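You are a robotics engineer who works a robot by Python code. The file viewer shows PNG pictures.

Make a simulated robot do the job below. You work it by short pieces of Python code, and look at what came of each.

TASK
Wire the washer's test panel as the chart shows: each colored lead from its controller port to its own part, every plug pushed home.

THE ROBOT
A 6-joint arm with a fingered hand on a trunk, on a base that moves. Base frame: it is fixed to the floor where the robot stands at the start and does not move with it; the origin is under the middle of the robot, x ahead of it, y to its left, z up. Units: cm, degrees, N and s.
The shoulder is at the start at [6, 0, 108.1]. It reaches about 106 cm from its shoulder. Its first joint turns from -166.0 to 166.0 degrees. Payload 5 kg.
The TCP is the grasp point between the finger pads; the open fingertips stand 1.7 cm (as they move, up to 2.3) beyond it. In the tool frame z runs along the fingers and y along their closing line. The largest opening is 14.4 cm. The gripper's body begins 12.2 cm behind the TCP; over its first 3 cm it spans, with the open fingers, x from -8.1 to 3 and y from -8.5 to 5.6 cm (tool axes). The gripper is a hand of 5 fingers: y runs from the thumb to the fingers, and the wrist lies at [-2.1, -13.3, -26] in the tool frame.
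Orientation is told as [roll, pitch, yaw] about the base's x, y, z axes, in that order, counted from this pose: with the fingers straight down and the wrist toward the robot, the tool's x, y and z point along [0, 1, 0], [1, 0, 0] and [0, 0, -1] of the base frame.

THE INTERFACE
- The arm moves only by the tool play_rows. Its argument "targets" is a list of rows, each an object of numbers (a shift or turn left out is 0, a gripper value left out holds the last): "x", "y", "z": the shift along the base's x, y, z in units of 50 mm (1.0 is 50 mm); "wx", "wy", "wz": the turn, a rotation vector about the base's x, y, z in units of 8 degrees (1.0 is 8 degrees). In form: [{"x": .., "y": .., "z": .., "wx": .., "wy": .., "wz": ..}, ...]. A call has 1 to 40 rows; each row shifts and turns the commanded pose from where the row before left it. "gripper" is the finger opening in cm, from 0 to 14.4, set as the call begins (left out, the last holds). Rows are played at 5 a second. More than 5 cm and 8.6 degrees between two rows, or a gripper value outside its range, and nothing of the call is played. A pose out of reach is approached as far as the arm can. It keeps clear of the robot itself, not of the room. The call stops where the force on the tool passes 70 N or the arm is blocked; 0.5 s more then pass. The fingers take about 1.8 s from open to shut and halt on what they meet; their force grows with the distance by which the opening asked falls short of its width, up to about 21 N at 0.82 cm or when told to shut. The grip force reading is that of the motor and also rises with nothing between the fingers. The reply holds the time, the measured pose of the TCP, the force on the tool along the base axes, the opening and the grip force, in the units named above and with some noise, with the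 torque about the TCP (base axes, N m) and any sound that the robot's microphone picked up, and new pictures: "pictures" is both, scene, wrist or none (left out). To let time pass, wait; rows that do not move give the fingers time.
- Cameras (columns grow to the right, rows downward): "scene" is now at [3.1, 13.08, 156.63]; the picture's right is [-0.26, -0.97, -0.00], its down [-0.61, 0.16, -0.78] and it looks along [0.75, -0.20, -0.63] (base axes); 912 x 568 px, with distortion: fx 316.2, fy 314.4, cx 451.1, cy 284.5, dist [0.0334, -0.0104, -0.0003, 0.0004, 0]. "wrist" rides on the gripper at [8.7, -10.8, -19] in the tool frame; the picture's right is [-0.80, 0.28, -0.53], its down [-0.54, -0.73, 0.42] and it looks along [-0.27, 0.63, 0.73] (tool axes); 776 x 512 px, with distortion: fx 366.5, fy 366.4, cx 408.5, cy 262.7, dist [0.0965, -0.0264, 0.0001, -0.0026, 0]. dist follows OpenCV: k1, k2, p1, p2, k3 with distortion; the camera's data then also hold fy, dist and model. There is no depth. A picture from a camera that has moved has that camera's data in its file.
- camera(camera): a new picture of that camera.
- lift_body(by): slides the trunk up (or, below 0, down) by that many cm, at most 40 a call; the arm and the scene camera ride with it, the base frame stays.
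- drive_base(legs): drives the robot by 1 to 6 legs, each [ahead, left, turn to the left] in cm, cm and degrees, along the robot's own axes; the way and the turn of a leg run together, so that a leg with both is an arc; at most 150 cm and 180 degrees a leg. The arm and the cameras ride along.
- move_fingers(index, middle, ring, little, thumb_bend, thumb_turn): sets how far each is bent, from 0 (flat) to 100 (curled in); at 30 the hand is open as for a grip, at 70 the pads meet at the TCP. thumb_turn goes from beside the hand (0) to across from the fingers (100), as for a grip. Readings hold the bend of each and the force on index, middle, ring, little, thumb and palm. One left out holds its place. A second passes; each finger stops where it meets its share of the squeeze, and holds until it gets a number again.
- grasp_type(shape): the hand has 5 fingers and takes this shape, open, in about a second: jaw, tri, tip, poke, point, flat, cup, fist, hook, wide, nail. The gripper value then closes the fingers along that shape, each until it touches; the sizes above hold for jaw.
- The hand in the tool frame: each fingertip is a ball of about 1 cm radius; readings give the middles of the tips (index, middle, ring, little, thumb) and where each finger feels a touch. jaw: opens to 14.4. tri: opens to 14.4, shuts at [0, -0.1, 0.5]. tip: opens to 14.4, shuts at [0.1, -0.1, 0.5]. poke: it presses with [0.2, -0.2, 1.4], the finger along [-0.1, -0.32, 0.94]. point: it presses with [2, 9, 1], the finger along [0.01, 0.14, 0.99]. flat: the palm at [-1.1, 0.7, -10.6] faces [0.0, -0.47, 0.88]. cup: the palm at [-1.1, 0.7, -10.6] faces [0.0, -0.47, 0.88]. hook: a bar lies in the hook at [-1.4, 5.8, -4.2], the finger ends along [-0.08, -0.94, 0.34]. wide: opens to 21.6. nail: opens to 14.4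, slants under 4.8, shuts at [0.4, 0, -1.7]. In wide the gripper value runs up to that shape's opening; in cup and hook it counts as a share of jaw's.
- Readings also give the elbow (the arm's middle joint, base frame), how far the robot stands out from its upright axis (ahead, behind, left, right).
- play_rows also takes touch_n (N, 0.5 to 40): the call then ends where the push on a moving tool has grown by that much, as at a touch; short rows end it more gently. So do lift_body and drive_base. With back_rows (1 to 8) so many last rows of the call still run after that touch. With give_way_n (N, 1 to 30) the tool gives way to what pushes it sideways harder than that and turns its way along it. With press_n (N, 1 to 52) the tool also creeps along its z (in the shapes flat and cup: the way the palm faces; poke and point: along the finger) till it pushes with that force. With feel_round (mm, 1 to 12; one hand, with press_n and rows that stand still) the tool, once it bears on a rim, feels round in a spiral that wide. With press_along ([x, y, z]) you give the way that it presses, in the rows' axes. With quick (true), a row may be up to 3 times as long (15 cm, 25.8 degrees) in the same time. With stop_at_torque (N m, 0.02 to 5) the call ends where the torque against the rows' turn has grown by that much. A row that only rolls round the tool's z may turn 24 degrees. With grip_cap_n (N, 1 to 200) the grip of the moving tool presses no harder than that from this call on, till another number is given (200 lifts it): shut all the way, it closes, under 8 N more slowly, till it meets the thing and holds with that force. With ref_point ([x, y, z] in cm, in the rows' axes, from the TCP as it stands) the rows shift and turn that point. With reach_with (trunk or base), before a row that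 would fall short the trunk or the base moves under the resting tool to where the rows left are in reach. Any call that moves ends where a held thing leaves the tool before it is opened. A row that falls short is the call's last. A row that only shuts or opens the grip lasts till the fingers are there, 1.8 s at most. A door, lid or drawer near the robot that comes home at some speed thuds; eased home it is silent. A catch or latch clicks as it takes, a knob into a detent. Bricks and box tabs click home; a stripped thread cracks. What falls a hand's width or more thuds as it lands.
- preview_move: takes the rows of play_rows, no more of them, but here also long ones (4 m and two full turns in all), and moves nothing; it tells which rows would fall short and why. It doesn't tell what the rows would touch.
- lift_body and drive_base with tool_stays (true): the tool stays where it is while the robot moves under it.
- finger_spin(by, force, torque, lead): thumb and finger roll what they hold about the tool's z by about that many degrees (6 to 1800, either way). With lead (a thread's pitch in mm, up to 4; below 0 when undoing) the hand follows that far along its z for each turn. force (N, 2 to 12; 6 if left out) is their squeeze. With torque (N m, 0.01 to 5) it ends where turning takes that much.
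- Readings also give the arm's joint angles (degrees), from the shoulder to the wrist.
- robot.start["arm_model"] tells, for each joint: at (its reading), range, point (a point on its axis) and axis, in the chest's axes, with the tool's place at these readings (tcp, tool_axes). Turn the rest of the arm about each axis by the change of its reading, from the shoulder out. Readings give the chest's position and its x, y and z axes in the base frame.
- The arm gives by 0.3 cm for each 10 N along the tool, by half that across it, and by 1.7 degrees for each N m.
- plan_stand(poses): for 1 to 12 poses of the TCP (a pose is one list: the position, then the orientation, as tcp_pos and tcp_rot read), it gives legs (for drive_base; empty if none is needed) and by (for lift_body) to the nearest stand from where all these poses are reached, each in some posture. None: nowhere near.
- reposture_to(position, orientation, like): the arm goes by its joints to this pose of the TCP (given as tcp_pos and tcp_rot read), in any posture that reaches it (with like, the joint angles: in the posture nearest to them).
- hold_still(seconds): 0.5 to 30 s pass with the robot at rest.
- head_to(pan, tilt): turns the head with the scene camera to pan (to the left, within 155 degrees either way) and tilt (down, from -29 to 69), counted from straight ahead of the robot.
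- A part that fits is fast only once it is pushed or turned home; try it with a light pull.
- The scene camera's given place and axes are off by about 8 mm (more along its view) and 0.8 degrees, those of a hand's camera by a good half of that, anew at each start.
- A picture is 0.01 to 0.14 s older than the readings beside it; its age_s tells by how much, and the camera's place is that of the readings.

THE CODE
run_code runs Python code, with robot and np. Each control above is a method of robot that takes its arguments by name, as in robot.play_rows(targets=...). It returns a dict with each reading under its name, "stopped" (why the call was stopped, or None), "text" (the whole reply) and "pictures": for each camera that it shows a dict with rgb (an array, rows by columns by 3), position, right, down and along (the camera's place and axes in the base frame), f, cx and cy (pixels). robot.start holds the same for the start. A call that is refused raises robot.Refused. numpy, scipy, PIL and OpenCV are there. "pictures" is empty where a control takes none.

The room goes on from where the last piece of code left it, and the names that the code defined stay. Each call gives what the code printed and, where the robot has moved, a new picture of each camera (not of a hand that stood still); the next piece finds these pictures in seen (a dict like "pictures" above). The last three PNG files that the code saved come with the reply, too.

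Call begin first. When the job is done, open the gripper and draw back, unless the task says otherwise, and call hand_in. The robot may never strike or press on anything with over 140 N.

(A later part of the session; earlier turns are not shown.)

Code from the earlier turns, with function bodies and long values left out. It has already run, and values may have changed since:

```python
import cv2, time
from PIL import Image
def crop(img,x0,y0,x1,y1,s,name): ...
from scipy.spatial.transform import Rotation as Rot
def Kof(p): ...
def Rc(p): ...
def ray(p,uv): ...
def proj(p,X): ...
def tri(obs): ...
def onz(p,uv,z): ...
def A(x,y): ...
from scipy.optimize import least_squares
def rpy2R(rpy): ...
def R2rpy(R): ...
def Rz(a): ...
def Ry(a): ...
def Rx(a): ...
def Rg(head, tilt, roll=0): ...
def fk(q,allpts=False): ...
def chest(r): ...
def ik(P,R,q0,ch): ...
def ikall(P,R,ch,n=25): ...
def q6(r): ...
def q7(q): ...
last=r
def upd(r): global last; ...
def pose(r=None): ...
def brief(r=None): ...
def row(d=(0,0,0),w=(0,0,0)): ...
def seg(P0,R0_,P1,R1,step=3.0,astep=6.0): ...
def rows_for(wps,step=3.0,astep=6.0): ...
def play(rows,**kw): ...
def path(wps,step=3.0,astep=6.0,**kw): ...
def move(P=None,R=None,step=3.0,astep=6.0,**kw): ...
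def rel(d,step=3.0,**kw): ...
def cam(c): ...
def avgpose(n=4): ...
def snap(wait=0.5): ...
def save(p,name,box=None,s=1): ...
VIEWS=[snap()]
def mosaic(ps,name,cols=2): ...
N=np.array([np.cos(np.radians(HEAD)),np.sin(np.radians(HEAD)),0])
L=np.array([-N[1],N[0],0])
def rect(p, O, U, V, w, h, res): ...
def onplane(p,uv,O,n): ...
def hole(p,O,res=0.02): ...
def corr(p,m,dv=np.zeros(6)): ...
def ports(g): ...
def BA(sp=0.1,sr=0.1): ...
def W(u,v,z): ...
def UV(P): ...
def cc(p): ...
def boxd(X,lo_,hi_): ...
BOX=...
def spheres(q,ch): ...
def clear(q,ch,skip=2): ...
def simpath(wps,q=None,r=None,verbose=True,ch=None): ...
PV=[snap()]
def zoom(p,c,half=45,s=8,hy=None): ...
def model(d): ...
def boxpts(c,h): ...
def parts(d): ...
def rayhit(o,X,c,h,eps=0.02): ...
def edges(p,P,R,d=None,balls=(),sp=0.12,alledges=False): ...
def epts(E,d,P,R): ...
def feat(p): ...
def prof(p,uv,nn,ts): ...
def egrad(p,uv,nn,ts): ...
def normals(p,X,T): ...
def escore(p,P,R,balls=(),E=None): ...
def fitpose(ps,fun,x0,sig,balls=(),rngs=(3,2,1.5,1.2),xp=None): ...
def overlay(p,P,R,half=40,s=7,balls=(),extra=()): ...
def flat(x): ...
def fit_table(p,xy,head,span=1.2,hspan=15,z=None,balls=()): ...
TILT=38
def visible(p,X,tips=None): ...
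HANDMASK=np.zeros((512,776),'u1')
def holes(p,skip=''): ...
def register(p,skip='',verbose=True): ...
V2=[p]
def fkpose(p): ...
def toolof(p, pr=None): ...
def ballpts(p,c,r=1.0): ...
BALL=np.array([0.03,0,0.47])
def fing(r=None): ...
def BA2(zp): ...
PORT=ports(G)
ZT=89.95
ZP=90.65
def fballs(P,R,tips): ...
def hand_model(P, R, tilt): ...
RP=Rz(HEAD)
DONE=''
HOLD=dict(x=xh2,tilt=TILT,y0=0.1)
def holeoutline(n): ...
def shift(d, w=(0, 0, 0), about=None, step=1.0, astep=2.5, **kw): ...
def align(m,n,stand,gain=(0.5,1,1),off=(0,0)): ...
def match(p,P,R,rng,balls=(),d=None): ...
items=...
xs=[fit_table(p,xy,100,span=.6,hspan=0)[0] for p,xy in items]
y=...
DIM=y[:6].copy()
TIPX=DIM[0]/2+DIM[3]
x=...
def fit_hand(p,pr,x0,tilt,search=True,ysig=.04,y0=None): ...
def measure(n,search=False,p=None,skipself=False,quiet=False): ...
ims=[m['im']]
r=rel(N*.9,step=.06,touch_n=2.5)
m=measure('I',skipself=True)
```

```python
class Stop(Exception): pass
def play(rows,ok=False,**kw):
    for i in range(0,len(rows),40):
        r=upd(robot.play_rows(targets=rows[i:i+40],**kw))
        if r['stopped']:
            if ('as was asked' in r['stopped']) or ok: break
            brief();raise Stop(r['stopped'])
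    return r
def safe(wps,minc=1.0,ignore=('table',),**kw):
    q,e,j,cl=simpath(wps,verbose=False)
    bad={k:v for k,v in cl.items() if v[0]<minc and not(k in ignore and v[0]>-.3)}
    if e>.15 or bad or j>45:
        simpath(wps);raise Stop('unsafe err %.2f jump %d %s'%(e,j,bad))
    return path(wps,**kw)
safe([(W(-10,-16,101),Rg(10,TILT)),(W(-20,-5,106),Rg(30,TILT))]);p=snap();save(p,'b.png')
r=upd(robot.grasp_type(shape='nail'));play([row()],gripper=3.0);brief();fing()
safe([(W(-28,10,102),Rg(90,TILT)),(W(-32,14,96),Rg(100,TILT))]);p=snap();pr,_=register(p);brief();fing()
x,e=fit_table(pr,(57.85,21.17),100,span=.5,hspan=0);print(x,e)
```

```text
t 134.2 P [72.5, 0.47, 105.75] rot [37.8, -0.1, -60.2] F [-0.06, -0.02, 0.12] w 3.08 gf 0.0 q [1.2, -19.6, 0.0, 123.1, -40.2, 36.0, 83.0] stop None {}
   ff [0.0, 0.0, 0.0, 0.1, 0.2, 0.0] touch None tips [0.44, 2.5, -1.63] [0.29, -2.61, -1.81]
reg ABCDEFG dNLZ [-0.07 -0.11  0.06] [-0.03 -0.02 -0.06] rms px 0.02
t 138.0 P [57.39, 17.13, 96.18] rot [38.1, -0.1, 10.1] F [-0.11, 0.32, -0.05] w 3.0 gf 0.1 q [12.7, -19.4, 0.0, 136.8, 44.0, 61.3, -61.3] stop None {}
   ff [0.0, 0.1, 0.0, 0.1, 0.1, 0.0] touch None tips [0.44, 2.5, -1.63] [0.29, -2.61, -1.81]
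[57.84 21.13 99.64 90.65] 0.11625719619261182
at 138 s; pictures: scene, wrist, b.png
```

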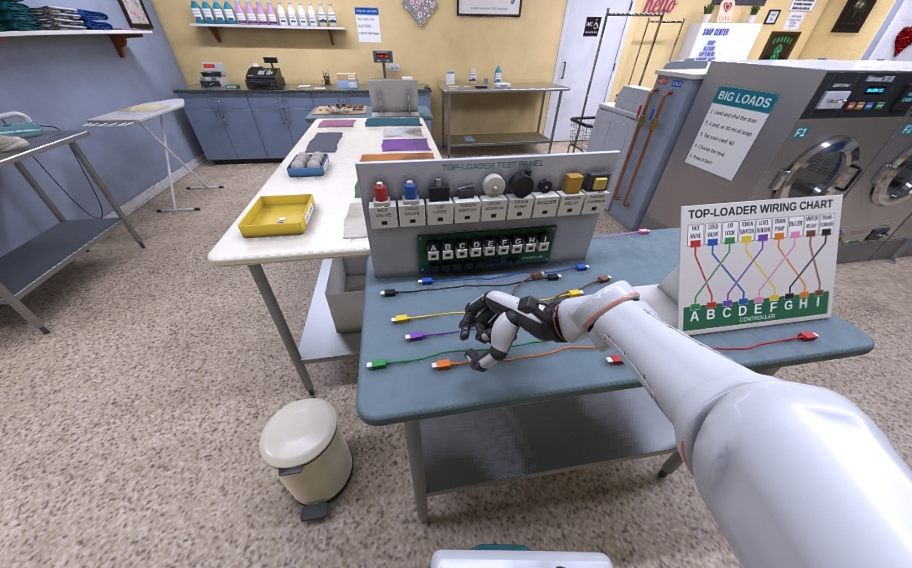

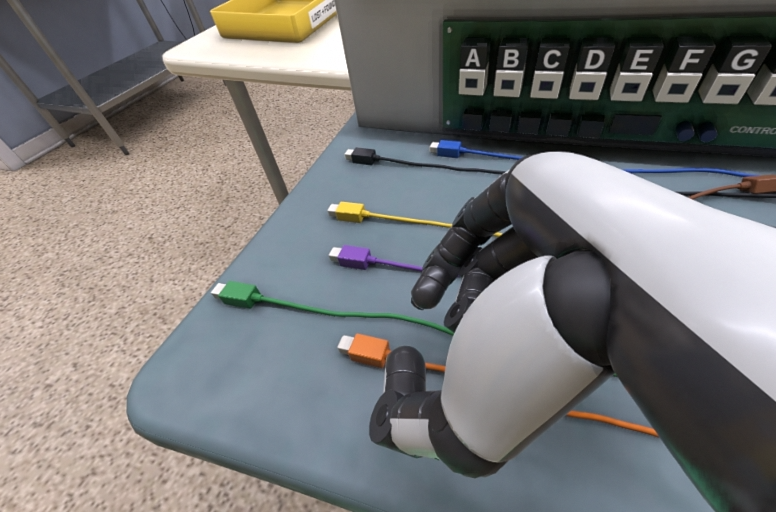

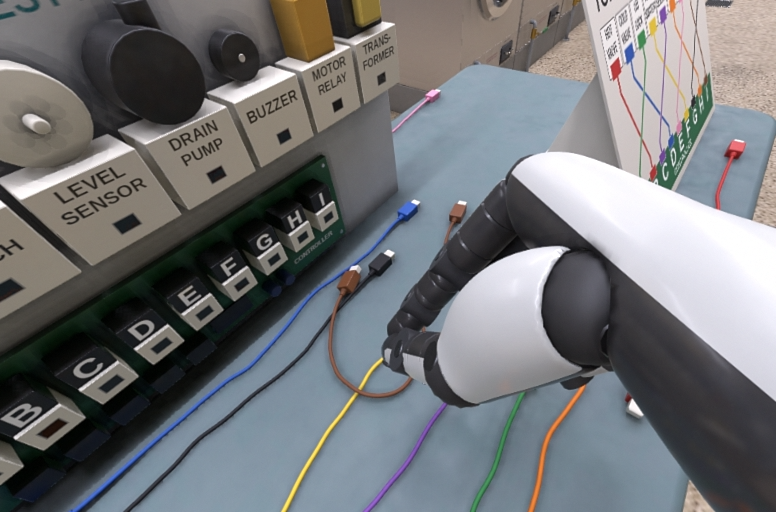

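```python
xo=x.copy();Pp,Rp=flat(xo);R=Rg(100,35);NB=np.array([0.35,0,-1.75])
tgt=Pp-0.35*Rp[:,0]-R@NB;tgt[2]+=2.4
move(tgt,R,step=1.5);upd(robot.hold_still(seconds=.5));move(tgt,R);brief()
r=rel([0,0,-2.6],step=.15,touch_n=2);brief();fing();print(r['fingertips'])
p=snap();pr,_=register(p);P,R=toolof(p,pr);print('ball z',[(P+R@t)[2]-ZT for t in p['tips']])
Image.fromarray(overlay(pr,*flat(xo),half=70,s=7)).save('a.png')
```

```text
t 140.4 P [57.77, 21.4, 91.4] rot [35.0, 0.2, 10.0] F [0.4, -0.3, 0.7] w 3.0 gf 0.2 q [2.5, -16.8, 0.0, 140.6, 52.5, 46.3, -58.8] stop None {}
t 143.7 P [57.8, 21.48, 89.81] rot [34.8, 0.0, 10.0] F [-0.1, -0.9, 1.2] w 3.08 gf 0.2 q [2.4, -15.1, 0.0, 141.8, 56.2, 44.7, -62.6] stop stopped in row 14: the force on the tool changed by as much as was asked; the commanded pose now lies on the row's line, as far along as the tool got {}
   ff [0.0, 0.0, 0.0, 0.0, 0.0, 0.1] touch None tips [0.44, 2.5, -1.63] [0.29, -2.61, -1.81]
[[0.44, 2.5, -1.63], [-1.21, -0.51, -6.75], [-3.6, -0.96, -7.87], [-5.26, -1.12, -8.69], [0.29, -2.61, -1.81]]
reg ABCDE dNLZ [-0.01 -0.09  0.08] [-0.06 -0.04 -0.03] rms px 0.03
ball z [np.float64(1.4869149445917458), np.float64(4.742501665113423), np.float64(4.291763586951575), np.float64(4.012957758732725), np.float64(1.556493710594026)]
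at 144 s; pictures: scene, wrist, a.png
```

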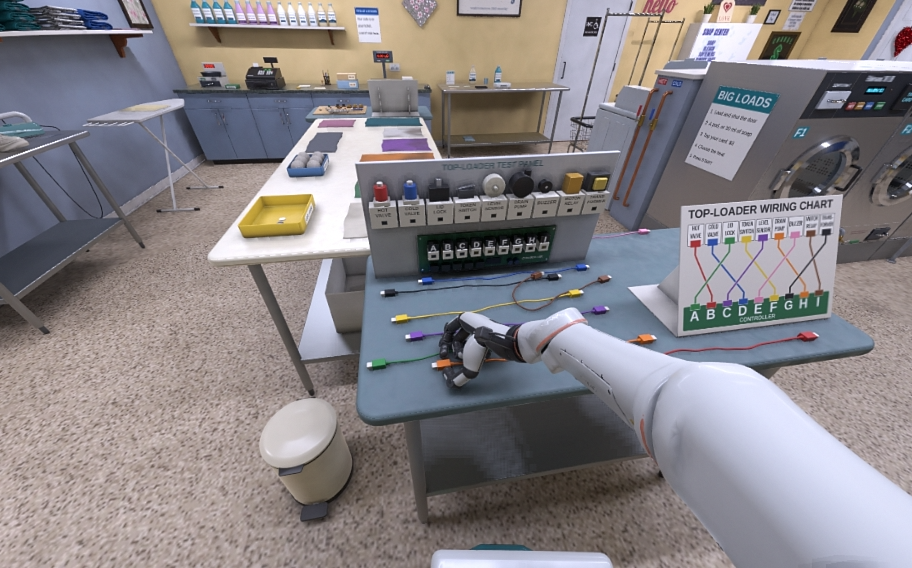

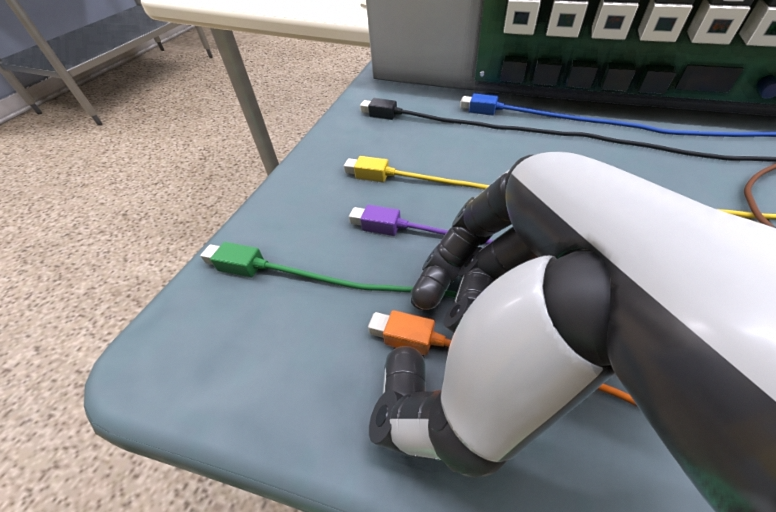

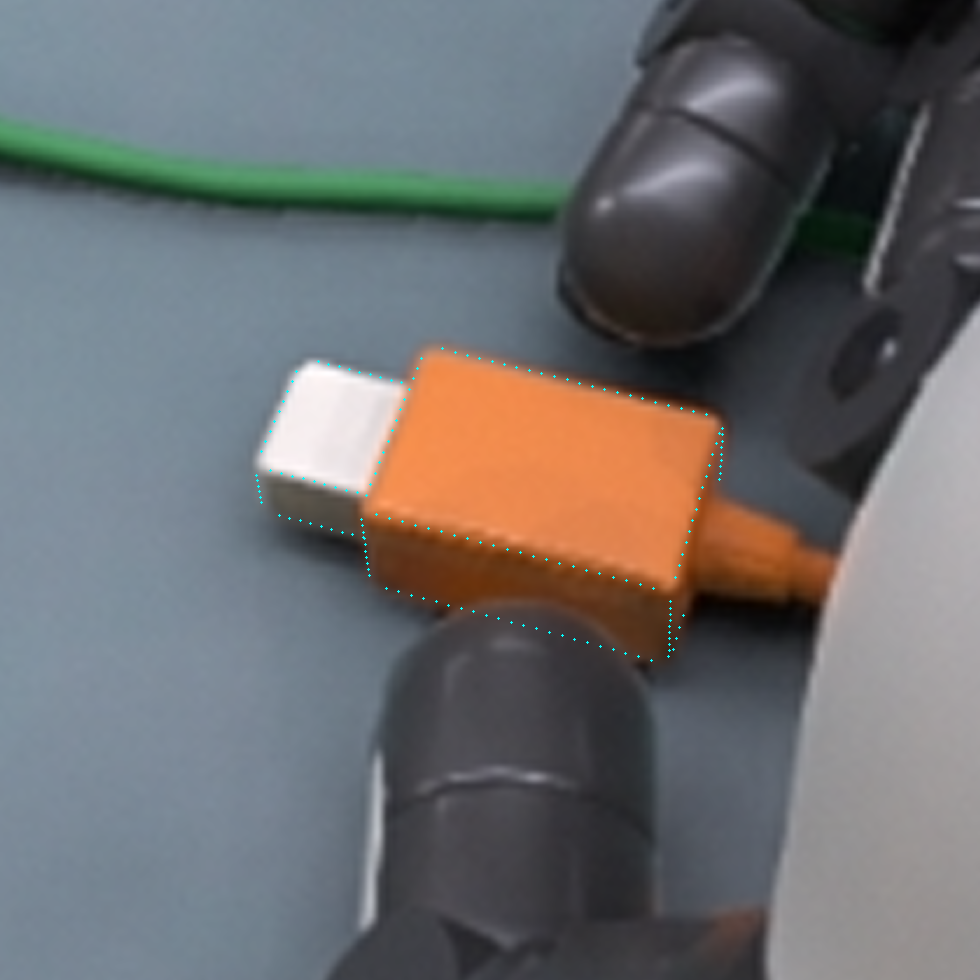

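```python
for i in range(7):
    r=play([row((0,0,-.1)),row(),row(),row()]);print(r['tcp_pos'],r['mean force'],r['moment']);fing()
    if r['mean force'][2]>3: break
```

```text
[57.88, 21.42, 89.79] [0.82, -1.01, 2.4] [-0.14, -0.12, -0.01]
   ff [0.1, 0.0, 0.0, 0.0, 0.0, 0.1] touch None tips [0.44, 2.5, -1.63] [0.29, -2.61, -1.81]
[57.86, 21.5, 89.67] [0.57, -0.44, 3.41] [-0.24, -0.15, 0.12]
   ff [0.1, 0.1, 0.0, 0.1, 0.0, 0.0] touch None tips [0.44, 2.5, -1.63] [0.29, -2.61, -1.81]
at 146 s; pictures: scene, wrist
```

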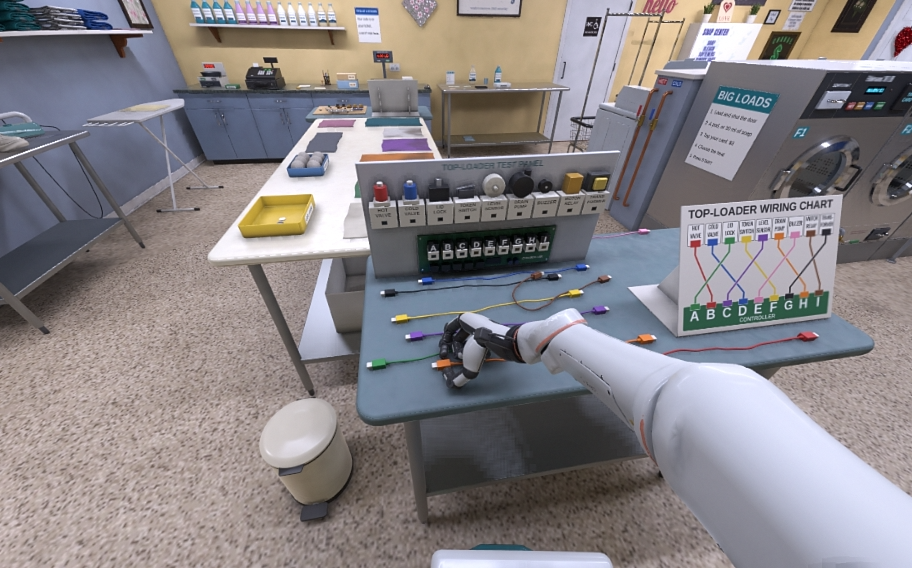

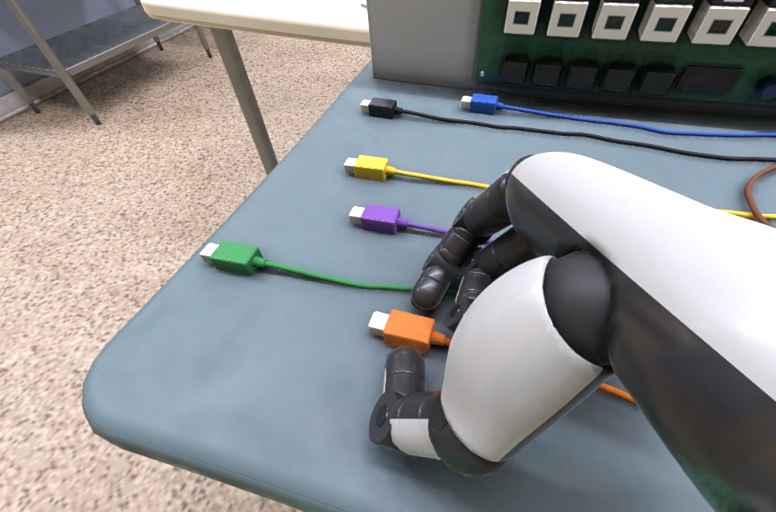

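```python
rel([0,0,1.5],step=.75)
R=Rg(100,27);tgt=Pp-0.35*Rp[:,0]-R@NB;tgt[2]+=1.8
move(tgt,R,step=1.5,astep=3);upd(robot.hold_still(seconds=.5));move(tgt,R);brief()
r=rel([0,0,-2.],step=.1,touch_n=2);brief();fing();print(r['moment'])
for i in range(3):
    r=play([row((0,0,-.08)),row(),row(),row()]);print(r['tcp_pos'],r['mean force'],r['moment']);fing()
    if r['mean force'][2]>2.5: break
p=snap();pr,_=register(p);P,R=toolof(p,pr);print('ball z',[(P+R@t)[2]-ZT for t in p['tips']])
```

```text
t 149.1 P [57.71, 21.05, 90.96] rot [27.2, 0.4, 10.0] F [0.1, 0.4, 0.3] w 3.09 gf 0.1 q [-2.4, -19.2, 0.0, 140.0, 42.8, 39.0, -47.0] stop None {}
t 153.0 P [57.84, 21.04, 89.63] rot [27.1, 0.3, 10.1] F [1.2, 1.2, 2.7] w 2.99 gf 0.1 q [-2.4, -17.9, 0.0, 141.2, 46.3, 37.3, -50.3] stop stopped in row 17: the force on the tool changed by as much as was asked; the commanded pose now lies on the row's line, as far along as the tool got {}
   ff [2.4, 0.0, 0.0, 0.0, 0.0, 0.1] touch [[-0.28, 1.77, -0.66], None, None, None, None] tips [0.22, 2.55, -1.67] [0.29, -2.61, -1.81]
[-0.04, -0.02, -0.04]
[57.67, 21.06, 89.57] [1.32, -0.45, 3.26] [-0.02, -0.03, -0.01]
   ff [3.7, 0.0, 0.0, 0.2, 0.1, 0.1] touch [[-0.28, 1.75, -0.75], None, None, None, None] tips [0.22, 2.55, -1.67] [0.29, -2.61, -1.81]
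reg ABCDE dNLZ [-0.03  0.05 -0.01] [-0.03  0.01  0.03] rms px 0.03
ball z [np.float64(1.1691740654299139), np.float64(5.04936339181765), np.float64(4.958603937284181), np.float64(4.92899295392796), np.float64(1.3483888423010626)]
at 155 s; pictures: scene, wrist
```

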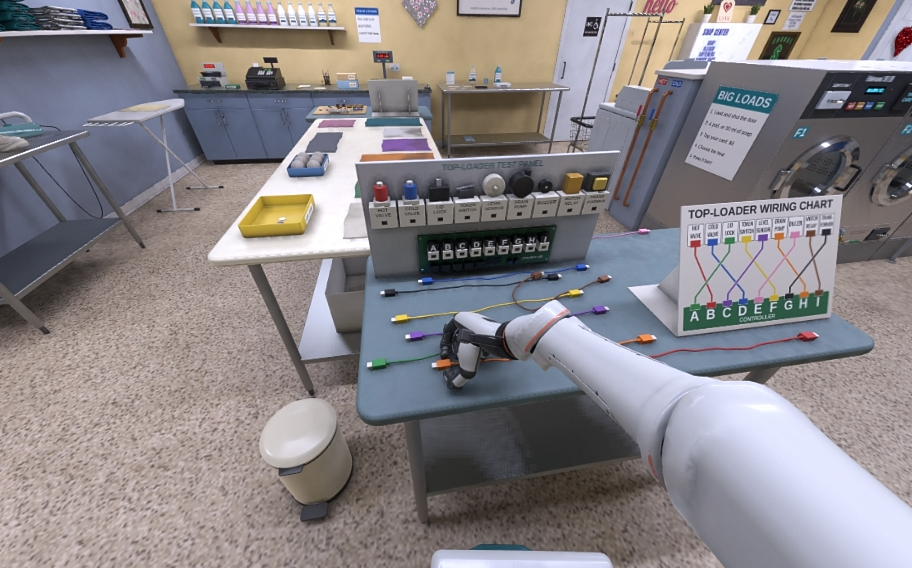

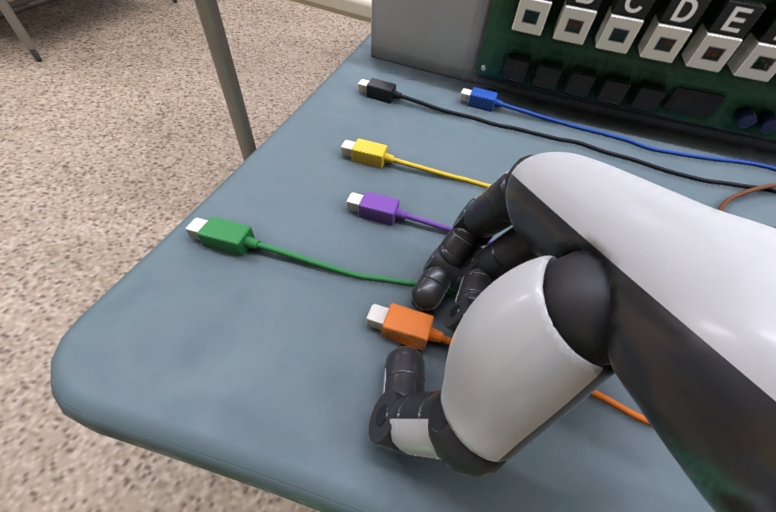

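```python
play([row((0,0,.1)),row()]);
r=play([row()]*8,gripper=0,grip_cap_n=10);brief();fing()
p=snap();brief();fing();pr,_=register(p)
def fballs(P,R,tips):
    i,t=np.array(tips[0]),np.array(tips[4])
    if i[2]<-.6: return [(P+R@i,1.1),(P+R@(i+[0,1,-.8]),1.15),(P+R@t,1.2),(P+R@(t+[0,-1.2,-.2]),1.3),(P+R@np.array([0,-3,-8]),3.3)]
    return [(P+R@i,1.1),(P+R@(i+[0,.4,-1.2]),1.15),(P+R@t,1.35),(P+R@(t+[0,-.7,-1.2]),1.5),(P+R@(t+[0,-1.5,-2.5]),1.6)]
P,R=toolof(p,pr);x0=np.r_[Rz(100).T@(Pp-P),0,0,0];print(x0)
xh,e,fun,B=fit_hand(p,pr,x0,27,y0=0.1,ysig=.01);print(xh,e,fun(xh)[0]);ims=[overlay(pr,*fun(xh),balls=B)]
rel([0,0,2],step=.5);p=snap(1.5);brief();fing();pr,_=register(p)
xh2,e,fun,B=fit_hand(p,pr,xh,27,y0=.1,ysig=.01);print(xh2,e);ims.append(overlay(pr,*fun(xh2),balls=B));mosaic(ims,'a.png')
```

```text
t 157.6 P [57.63, 21.08, 89.52] rot [27.2, 0.5, 10.0] F [0.03, 0.01, 0.59] w 1.34 gf 4.3 q [-2.5, -17.9, 0.0, 141.2, 46.3, 37.3, -50.2] stop None {}
   ff [3.8, 0.0, 0.1, 0.0, 3.9, 0.0] touch [[0.39, 0.81, -1.63], None, None, None, [0.31, -1.05, -1.81]] tips [0.39, 1.64, -1.6] [0.31, -1.93, -1.81]
t 158.1 P [57.63, 21.08, 89.52] rot [27.2, 0.5, 10.0] F [0.39, -0.43, -0.19] w 1.34 gf 4.1 q [-2.5, -17.9, 0.0, 141.2, 46.3, 37.3, -50.2] stop None {}
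   ff [3.7, 0.0, 0.0, 0.0, 3.9, 0.0] touch [[0.39, 0.81, -1.61], None, None, None, [0.23, -0.99, -1.81]] tips [0.39, 1.64, -1.6] [0.31, -1.93, -1.81]
reg ABCDE dNLZ [-0.   -0.07  0.08] [-0.01 -0.04 -0.03] rms px 0.03
[-0.05 -0.12  1.18  0.    0.    0.  ]
[-0.02  0.1   1.12  0.46  0.99  1.67] 0.13006616713930047 [57.62 21.12 90.6 ]
t 160.7 P [57.56, 21.14, 91.46] rot [27.2, 0.5, 10.0] F [0.06, -0.23, -0.04] w 1.33 gf 4.8 q [-2.4, -19.7, 0.0, 139.6, 41.4, 39.8, -45.9] stop None {}
   ff [4.2, 0.1, 0.0, 0.1, 4.3, 0.1] touch [[0.36, 0.81, -1.52], None, None, None, [0.32, -1.03, -1.77]] tips [0.39, 1.64, -1.6] [0.27, -2.0, -1.83]
reg ABCDEF dNLZ [-0.    0.06  0.11] [ 0.01 -0.04  0.02] rms px 0.02
[-0.02  0.1   1.15 -0.58  1.46  1.86] 0.12541815211324134
at 161 s; pictures: scene, wrist, a.png
```

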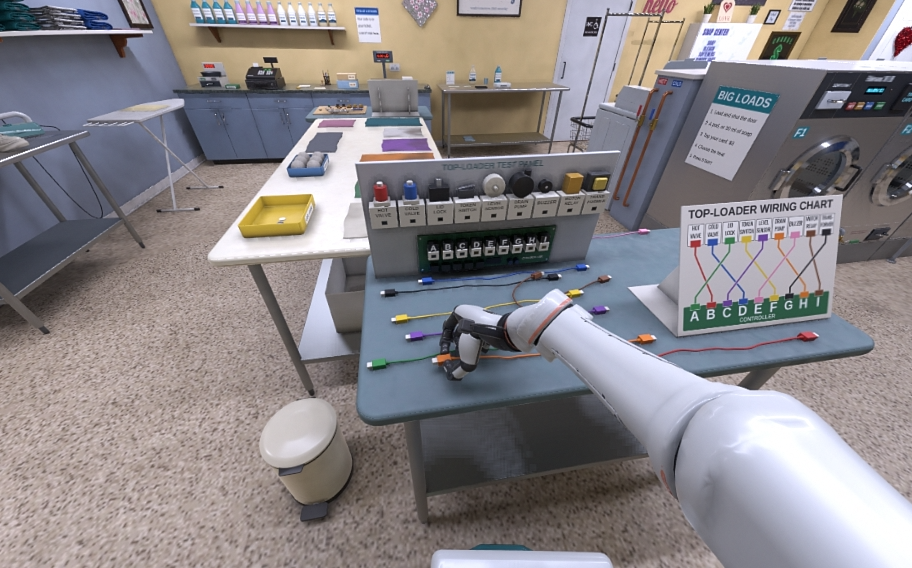

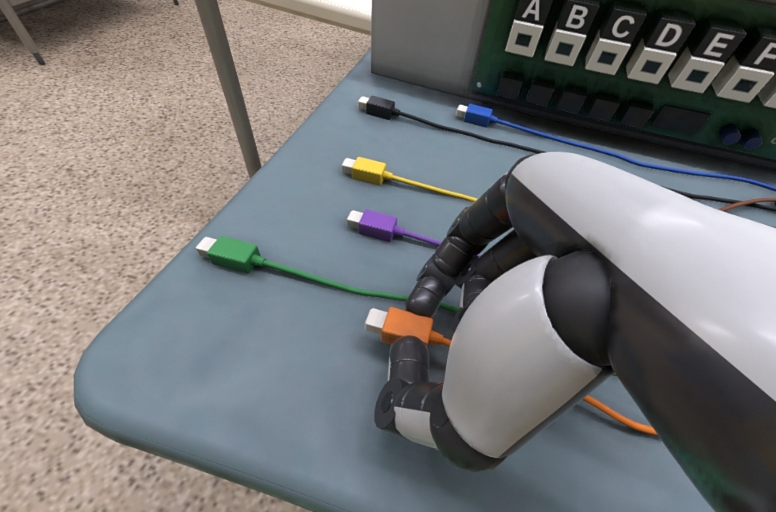

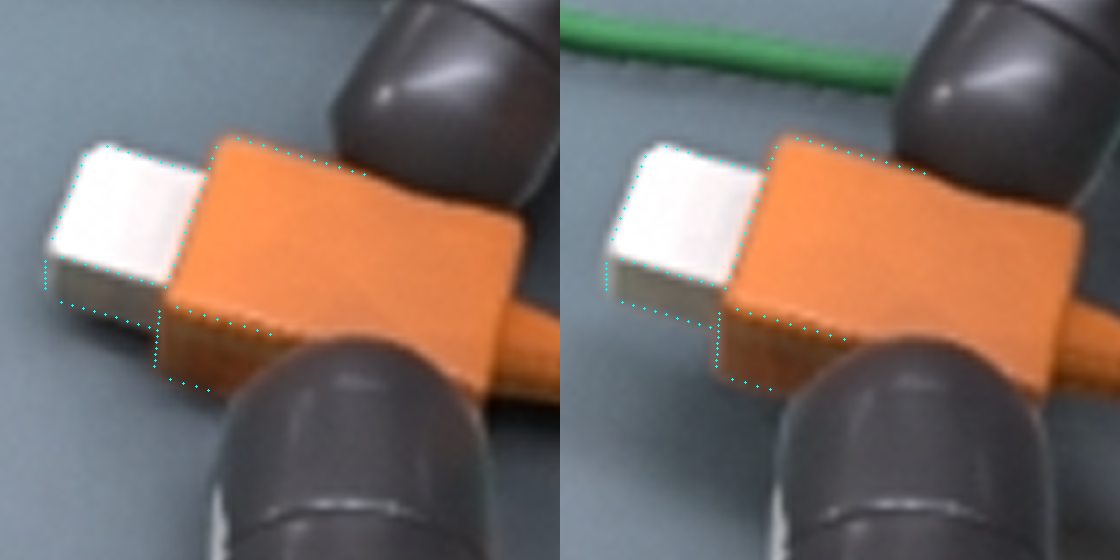

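```python
def inhand(tilt,x0,wait=.5,search=False):
    p=snap(wait);pr=cc(p);x,e,fun,B=fit_hand(p,pr,x0,tilt,y0=.1,ysig=.01,search=search)
    print('t',last['time_s'],x,'e %.2f'%e,'gf',last['grasp_force'],'w',last['width'],last['finger forces'][0],last['finger forces'][4],last['touch'] and [last['touch'][0],last['touch'][4]] if 'touch' in last else None);return x,overlay(pr,*fun(x),balls=B)
rel([0,0,-1.2],step=.4)
for i in range(2): xh2,im=inhand(27,xh2,5)
play([row()]*5,gripper=0,grip_cap_n=14)
for i in range(3): xh2,im=inhand(27,xh2,3)
play([row()]*5,gripper=0,grip_cap_n=200)
for i in range(3): xh2,im=inhand(27,xh2,3)
mosaic([im],'a.png',1)
```

```text
t 166.7 [ 0.04  0.1   1.12 -1.2  -0.03  0.4 ] e 0.14 gf 4.2 w 1.25 4.0 4.1 [[0.35, 0.84, -1.68], [0.35, -1.0, -1.76]]
t 171.7 [ 0.02  0.1   1.14  1.49 -0.44  0.64] e 0.11 gf 4.6 w 1.25 4.1 4.0 [[0.42, 0.81, -1.57], [0.38, -0.98, -1.8]]
t 175.8 [ 0.03  0.1   1.04  1.45 -0.47  2.58] e 0.15 gf 5.9 w 1.17 6.3 6.4 [[0.34, 0.77, -1.59], [0.35, -0.98, -1.77]]
t 178.8 [ 0.03  0.1   0.99  0.27 -0.4   2.44] e 0.15 gf 5.7 w 1.14 6.3 6.1 [[0.43, 0.71, -1.62], [0.22, -1.04, -1.73]]
t 181.8 [ 0.03  0.1   0.99  0.32 -0.35  2.44] e 0.15 gf 6.5 w 1.14 6.4 6.2 [[0.33, 0.71, -1.61], [0.3, -1.18, -1.74]]
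t 185.9 [ 0.02  0.1   1.04  0.89 -0.83  2.55] e 0.13 gf 9.7 w 1.22 8.5 8.5 [[0.37, 0.72, -1.73], [0.23, -1.05, -1.77]]
t 188.9 [ 0.02  0.1   1.04  0.82 -0.69  2.49] e 0.12 gf 9.7 w 1.22 8.6 8.5 [[0.39, 0.67, -1.64], [0.26, -1.04, -1.82]]
t 191.9 [ 0.02  0.1   1.04  0.88 -0.73  2.51] e 0.13 gf 10.0 w 1.22 8.5 8.6 [[0.43, 0.67, -1.65], [0.29, -1.05, -1.84]]
at 192 s; pictures: scene, wrist, a.png
```

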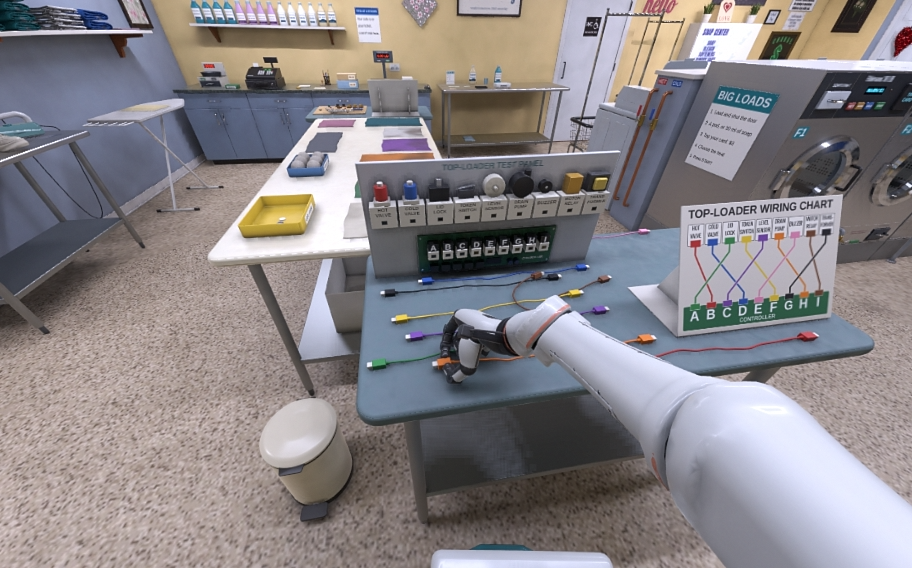

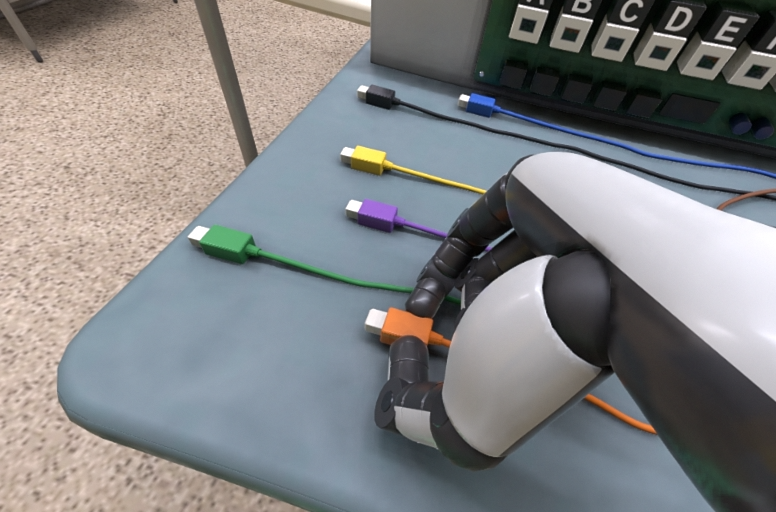

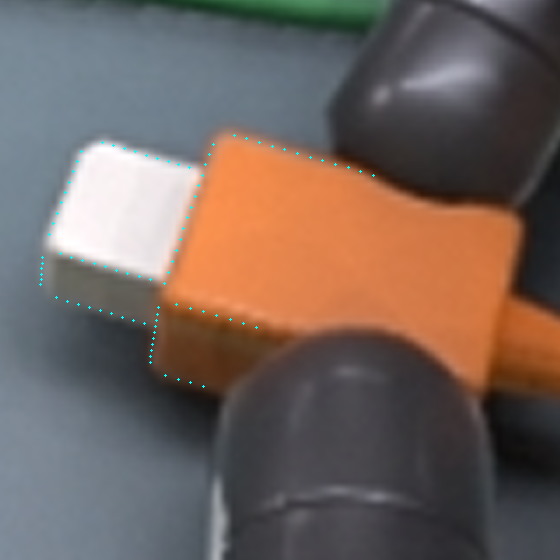

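```python
r=rel([0,0,-1.2],step=.1,touch_n=2);brief()
play([row()]*3,gripper=3.0);rel([0,0,6],step=1.5)
upd(robot.grasp_type(shape='tip'));play([row()],gripper=2.8)
def touchy(n=3):
    T=[]
    for i in range(n):
        r=upd(robot.hold_still(seconds=.5));t=r.get('touch')
        if t and t[0] and t[4]: T.append([t[0],t[4]])
    if not T: return None
    return np.mean(T,0)
def look_plug(xy,head,tilt,th=None,span=.8,hspan=8):
    # hover so that the plug shows between the fingertips, and fit it
    th=head if th is None else th
    R=Rg(th,tilt);P=np.r_[xy[:2],ZP]+Rz(th)@np.array([-3.2,1.3,4.6])
    safe([(P,R)],step=2);p=snap();pr,_=register(p,skip=DONE,verbose=False)
    x,e=fit_table(pr,xy,head,span=span,hspan=hspan);print('plug',UV(flat(x)[0]),'head %.1f e %.2f'%(x[2],e));return x,p,pr
xo,p,pr=look_plug((57.7,21.1),100,TILT);ims=[overlay(pr,*flat(xo))]
def goto_fine(P,R,n=2,tol=.07):
    for i in range(n):
        p=snap();Pc,Rc_=toolof(p,register(p,skip=DONE,verbose=False)[0]);d=P-Pc;w=Rot.from_matrix(R@Rc_.T).as_rotvec(degrees=True)
        if np.linalg.norm(d)<tol and np.linalg.norm(w)<.6: break
        shift(d,w)
def descend(x,tilt,th=None,back=.3,ball=BALL,roll=0,lat=.08):
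    th=x[2] if th is None else th
    R=Rg(th,tilt,roll);Pp,Rp=flat(x);tgt=Pp-back*Rp[:,0]-R@ball-lat*Rz(th)[:,1];tgt[2]+=2.0
    safe([(tgt,R)],step=1.5,astep=4);goto_fine(tgt,R,1)
    r=rel([0,0,-2.0],step=.12,touch_n=2.5);print('down',r['tcp_pos'],r['contact_force'],r['moment'],bool(r['stopped']));fing()
descend(xo,TILT)
r=play([row((0,0,-.05))]+[row()]*8,gripper=0,grip_cap_n=6);brief();fing()
xh,im=inhand(TILT,[.7,.1,-1.15,0,0,0],search=True);ims.append(im)
rel([0,0,1.5],step=.4)
for i in range(4): xh,im=inhand(TILT,xh,6)
ims.append(im);mosaic(ims,'a.png',3)
```

```text
t 194.3 P [57.77, 21.2, 89.48] rot [27.2, 0.5, 10.0] F [0.7, -0.6, 1.2] w 1.22 gf 9.7 q [-2.4, -17.9, 0.0, 141.2, 46.4, 37.3, -50.3] stop stopped in row 9: the force on the tool changed by as much as was asked; the commanded pose now lies on the row's line, as far along as the tool got {}
plug [-30.84  17.89  90.65] head 101.4 e 0.13
down [58.23, 20.52, 91.82] [-0.3, -0.2, 0.8] [0.0, 0.0, 0.05] True
   ff [0.1, 0.0, 0.1, 0.0, 0.1, 0.0] touch None tips [0.0, 2.39, 0.57] [0.02, -2.57, 0.45]
t 210.6 P [58.12, 20.5, 91.82] rot [38.3, 0.1, 11.5] F [-0.08, -0.4, 2.2] w 1.56 gf 5.6 q [6.6, -14.2, 0.0, 139.6, 53.7, 52.7, -65.5] stop None {}
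   ff [4.8, 0.0, 0.0, 0.0, 7.1, 0.0] touch [[0.15, 0.71, 0.56], None, None, None, [-0.26, -1.45, 0.83]] tips [0.11, 1.47, 0.62] [0.13, -2.04, 0.38]
t 211.1 [ 0.68  0.1  -1.18 -0.97 -0.7   1.14] e 0.14 gf 5.9 w 1.56 4.6 7.1 [[0.08, 0.68, 0.65], [-0.26, -1.39, 0.78]]
t 212.5 P [58.04, 20.64, 92.78] rot [38.2, 0.0, 11.5] F [-0.5, 0.0, 0.0] w 0.38 gf 0.1 q [6.6, -15.4, 0.0, 138.8, 51.8, 53.6, -63.3] stop stopped in row 4: the held thing left the tool; the commanded pose is now the measured one {}
Traceback (most recent call last):
  File "code40", line 32, in <module>
    rel([0,0,1.5],step=.4)
    ~~~^^^^^^^^^^^^^^^^^^^
  File "code6", line 34, in rel
    d=np.array(d,float);n=int(max(1,np.ceil(np.linalg.norm(d)/step)));return play([row(d/n)]*n,**kw)
                                                                             ~~~~^^^^^^^^^^^^^^^^^^^
  File "code34", line 8, in play
    brief();raise Stop(r['stopped'])
            ^^^^^^^^^^^^^^^^^^^^^^^^
Stop: stopped in row 4: the held thing left the tool; the commanded pose is now the measured one
at 212 s; pictures: scene, wrist
```

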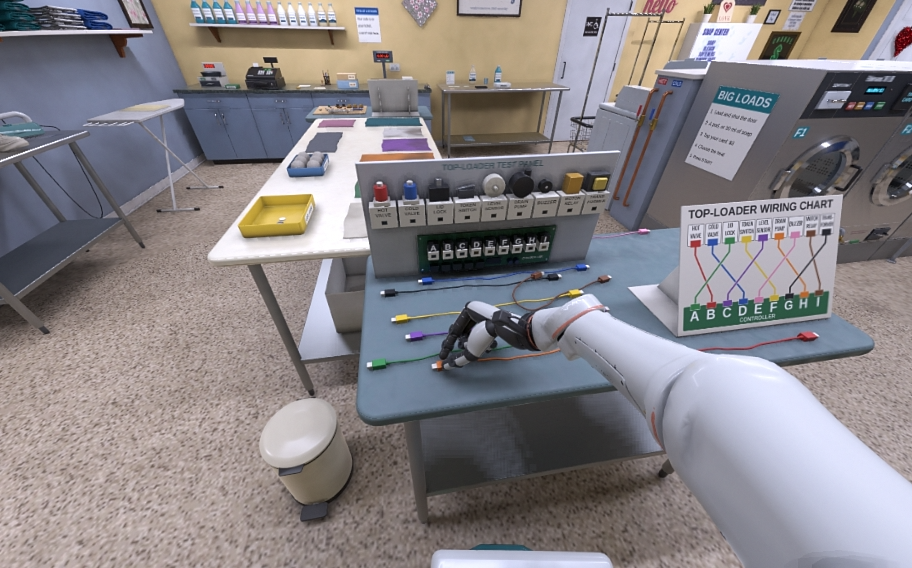

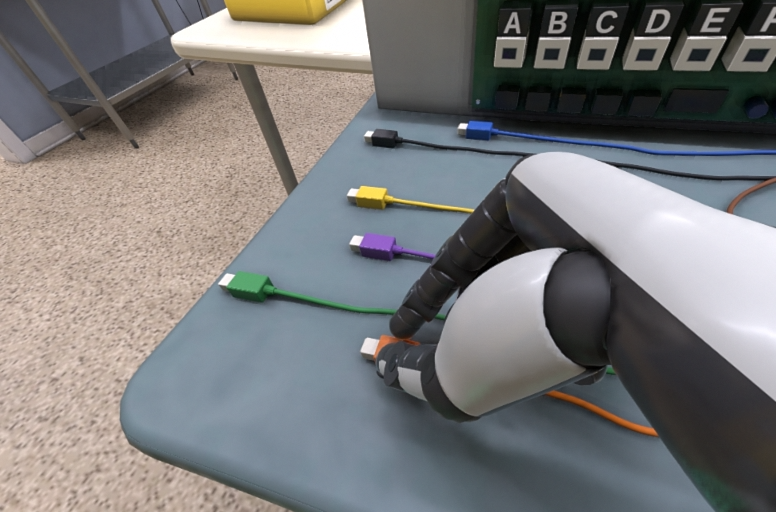

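```python
play([row()],gripper=3);rel([0,0,6],step=1.5)
upd(robot.grasp_type(shape='nail'));play([row()],gripper=2.9)
safe([(W(-30,5,112),Rg(100,20))]);p=snap();mp=[p]
def tmap(ps,name,ur=(-44,8),vr=(-45,38),s=13,z=None,marks=()):
    z=ZT+.4 if z is None else z;out=None
    for p in ps:
        q=dict(cc(p) if p['rgb'].shape[1]==776 else p)
        a=(W((ur[0]+ur[1])/2,(vr[0]+vr[1])/2,z),-L,-N,vr[1]-vr[0],ur[1]-ur[0],1/s)
        im,_,_=rect(q,*a)
        q['rgb']=(1-HANDMASK)*255 if p['rgb'].shape[1]==776 else np.full(p['rgb'].shape[:2],255,'u1')
        mk=rect(q,*a)[0]>250
        if out is None: out=im.copy();have=mk
        else: sel=mk&~have;out[sel]=im[sel];have|=mk
    px=lambda u,v:(int((vr[1]-v)*s),int((ur[1]-u)*s))
    for u in range(-40,ur[1]+1,10):
        for v in range(-80,vr[1]+1,10):
            cv2.drawMarker(out,px(u,v),(255,255,255),cv2.MARKER_CROSS,7,1)
        cv2.putText(out,str(u),(2,px(u,0)[1]+4),0,.45,(255,255,0),1)
    for v in range(-80,vr[1]+1,10): cv2.putText(out,str(v),(px(0,v)[0]-10,out.shape[0]-4),0,.45,(255,255,0),1)
    for u,v in marks: cv2.circle(out,px(u,v),4,(255,0,0),1)
    Image.fromarray(out).save(name);return out
safe([(W(-26,-18,112),Rg(80,5))]);mp.append(snap())
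tmap(mp[::-1],'a.png');brief()
# finger extents in the nail shape
p=mp[0];pr=cc(p);P,R=toolof(p)
for n,uv in [('thumb IP outer',(385,448)),('thumb IP centre',(383,418)),('thumb ball',(404,365)),('index DIP',(440,272)),('index PIP',(466,236))]:
    print(n,R.T@(onplane(pr,uv,P+R[:,0]*.4,R[:,0])-P))
```

```text
t 223.7 P [68.68, -13.16, 112.1] rot [4.7, 0.2, -10.2] F [0.04, -0.06, -0.05] w 2.88 gf 0.1 q [27.0, -5.1, 0.0, 92.0, -3.2, 69.7, -38.4] stop None {}
thumb IP outer [ 0.4  -6.93 -2.85]
thumb IP centre [ 0.4  -5.47 -1.65]
thumb ball [ 0.4  -2.69 -2.07]
index DIP [ 0.4   3.66 -2.86]
index PIP [ 0.4   5.65 -4.82]
at 224 s; pictures: scene, wrist, a.png
```

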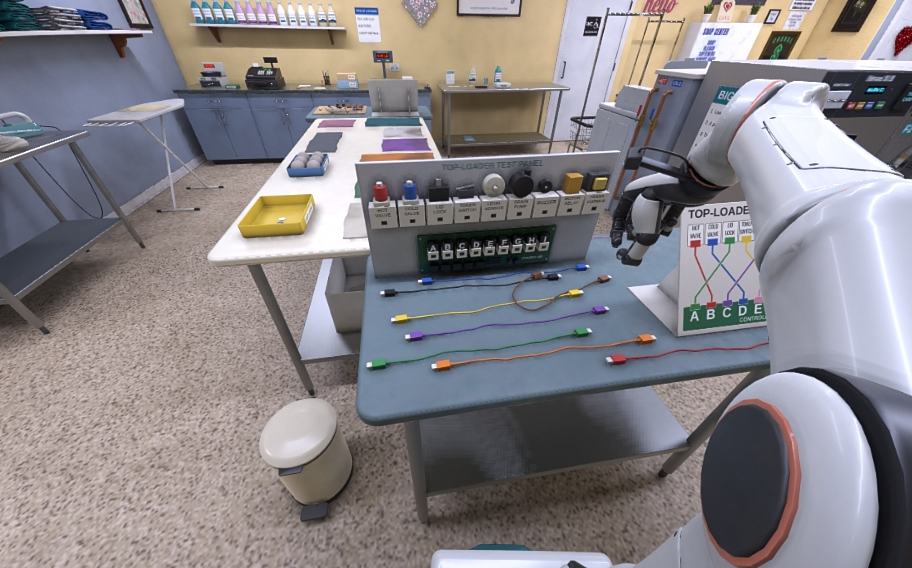

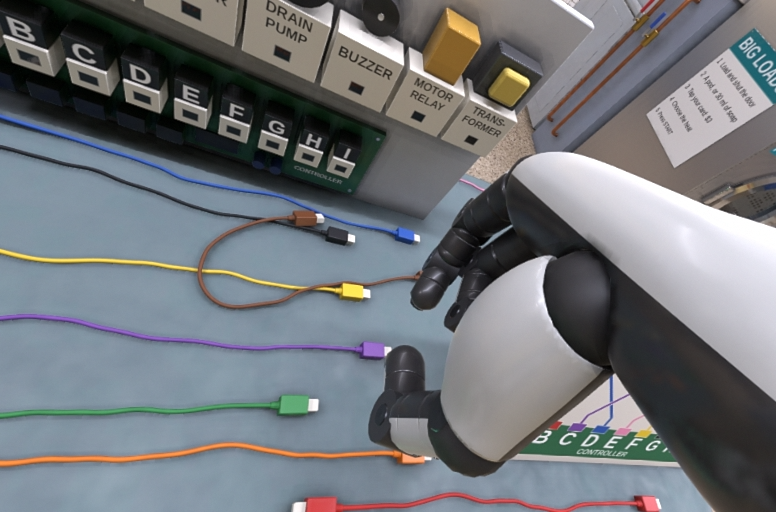

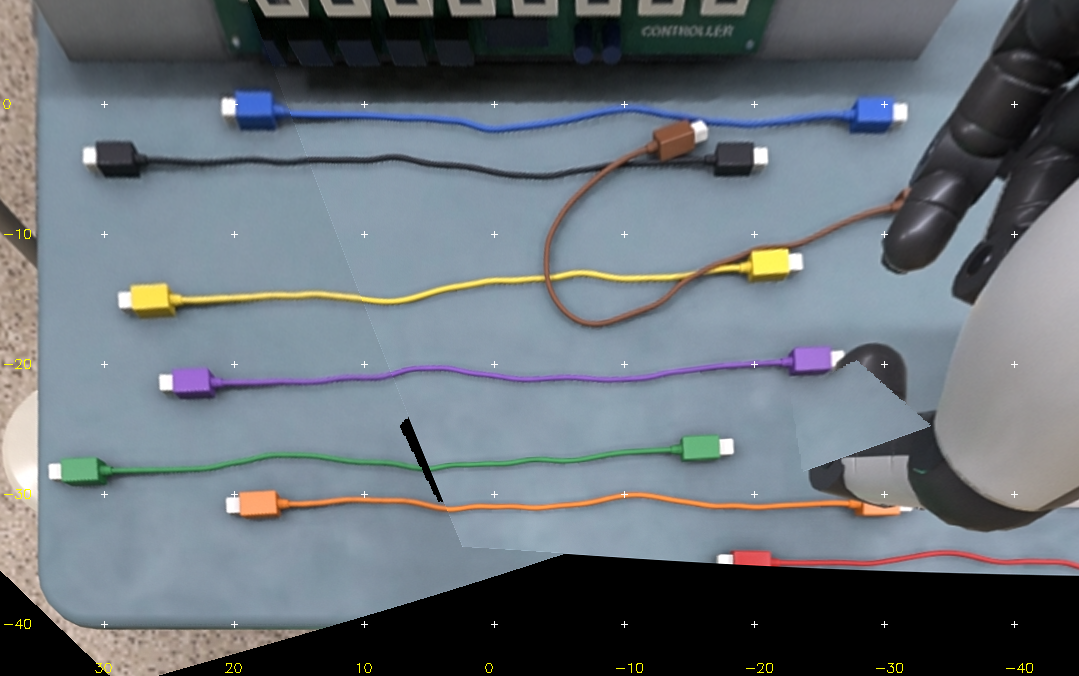

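```python
HS=[((.35,2,-1.6),.9),((.3,-2,-1.8),.9),((.4,-5.4,-1.7),1.15),((0.3,-6,-5),1.7),((0,-5.5,-8),2.4),((.4,3.6,-2.9),1),((.5,5.6,-4.8),1.2),((.8,5,-8),1.3),((-2.5,4,-5),1.1),((-5.4,3.2,-5.6),1.0),((0.5,2,-12),2.7),((-5.3,2,-12),2.8),((0,-4,-12),3),((-2,-3,-16),4.5),((-2,-8,-20),4.5),((-2,-13,-26),4.8),((9,-11.5,-20),2.8),((5,-11,-21),2.5)]
HANDMASK=np.zeros((512,776),'u1');cv2.fillPoly(HANDMASK,[np.array([(400,300),(420,245),(465,195),(500,170),(515,148),(570,145),(776,218),(776,512),(700,512),(605,390),(500,482),(440,475),(365,445),(365,400),(385,340),(425,335)])],1)
BOX['table']=([-40,-82,60],[25,35,ZT-.3]);BOX['chart2']=([-23,-80,105],[-14,-37,117])
def Hd(x): return (x+180)%360-180
def look_plug(uv,head,tilt,th=None,span=.9,hspan=15,via=(),off=None):
    xy=W(uv[0],uv[1],0);th=head if th is None else th
    R=Rg(th,tilt);c=R@np.array([.35,0,-1.75]);toc=R@np.array([8.7,-10.8,-17.3]);toc/=np.linalg.norm(toc)
    P=np.r_[xy[:2],ZP]-c+toc*4.6/toc[2]-Rz(th)[:,0]*2.2
    safe(list(via)+[(P,R)],step=2.5);p=snap();pr,_=register(p,skip=DONE,verbose=False)
    x,e=fit_table(pr,xy,head,span=span,hspan=hspan);print('plug',UV(flat(x)[0]),'head %.1f e %.2f'%(x[2],e));return x,p,pr
# scene camera correction from known points
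sc=cam('scene')
SP=[('1',(382,216)),('5',(494,209)),('9',(594,203)),('A',(434,254)),('I',(543,244))]
print([(n,proj(sc,PORT[n])[0]) for n,_ in SP]);save(sc,'b.png',(350,140,680,430),4)
x,p,pr=look_plug((-7.2,-32.6),-62,-10,th=118,via=[(W(-14,-27,104),Rg(110,-10))],span=1.2);mosaic([overlay(pr,*flat(x))],'a.png',1);brief()
```

```text
[('1', array([381.67, 221.06])), ('5', array([491.91, 212.45])), ('9', array([593.04, 204.09])), ('A', array([431.87, 254.28])), ('I', array([543.01, 243.66]))]
  sim [-14. -27. 104.] [ 27.  21.  72.   6.  67. -77.] err 0.00 jump 6 {'chart2': (4.9, 'h11')}
  sim [-10.42 -33.04  93.59] [ 31.  36.  63.  14.  66. -93.] err 0.00 jump 6 {'chart2': (-3.2, 'wrist'), 'chart': (0.4, 'h11'), 'table': (4.4, 'h2')}
Traceback (most recent call last):
  File "code42", line 16, in <module>
    x,p,pr=look_plug((-7.2,-32.6),-62,-10,th=118,via=[(W(-14,-27,104),Rg(110,-10))],span=1.2);mosaic([overlay(pr,*flat(x))],'a.png',1);brief()
           ~~~~~~~~~^^^^^^^^^^^^^^^^^^^^^^^^^^^^^^^^^^^^^^^^^^^^^^^^^^^^^^^^^^^^^^^^^^^^^^^^^
  File "code42", line 10, in look_plug
    safe(list(via)+[(P,R)],step=2.5);p=snap();pr,_=register(p,skip=DONE,verbose=False)
    ~~~~^^^^^^^^^^^^^^^^^^^^^^^^^^^^
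  File "code34", line 14, in safe
    simpath(wps);raise Stop('unsafe err %.2f jump %d %s'%(e,j,bad))
                 ^^^^^^^^^^^^^^^^^^^^^^^^^^^^^^^^^^^^^^^^^^^^^^^^^^
Stop: unsafe err 0.00 jump 6 {'chart2': (-3.2, 'wrist'), 'chart': (0.4, 'h11')}
at 224 s; pictures: b.png
```

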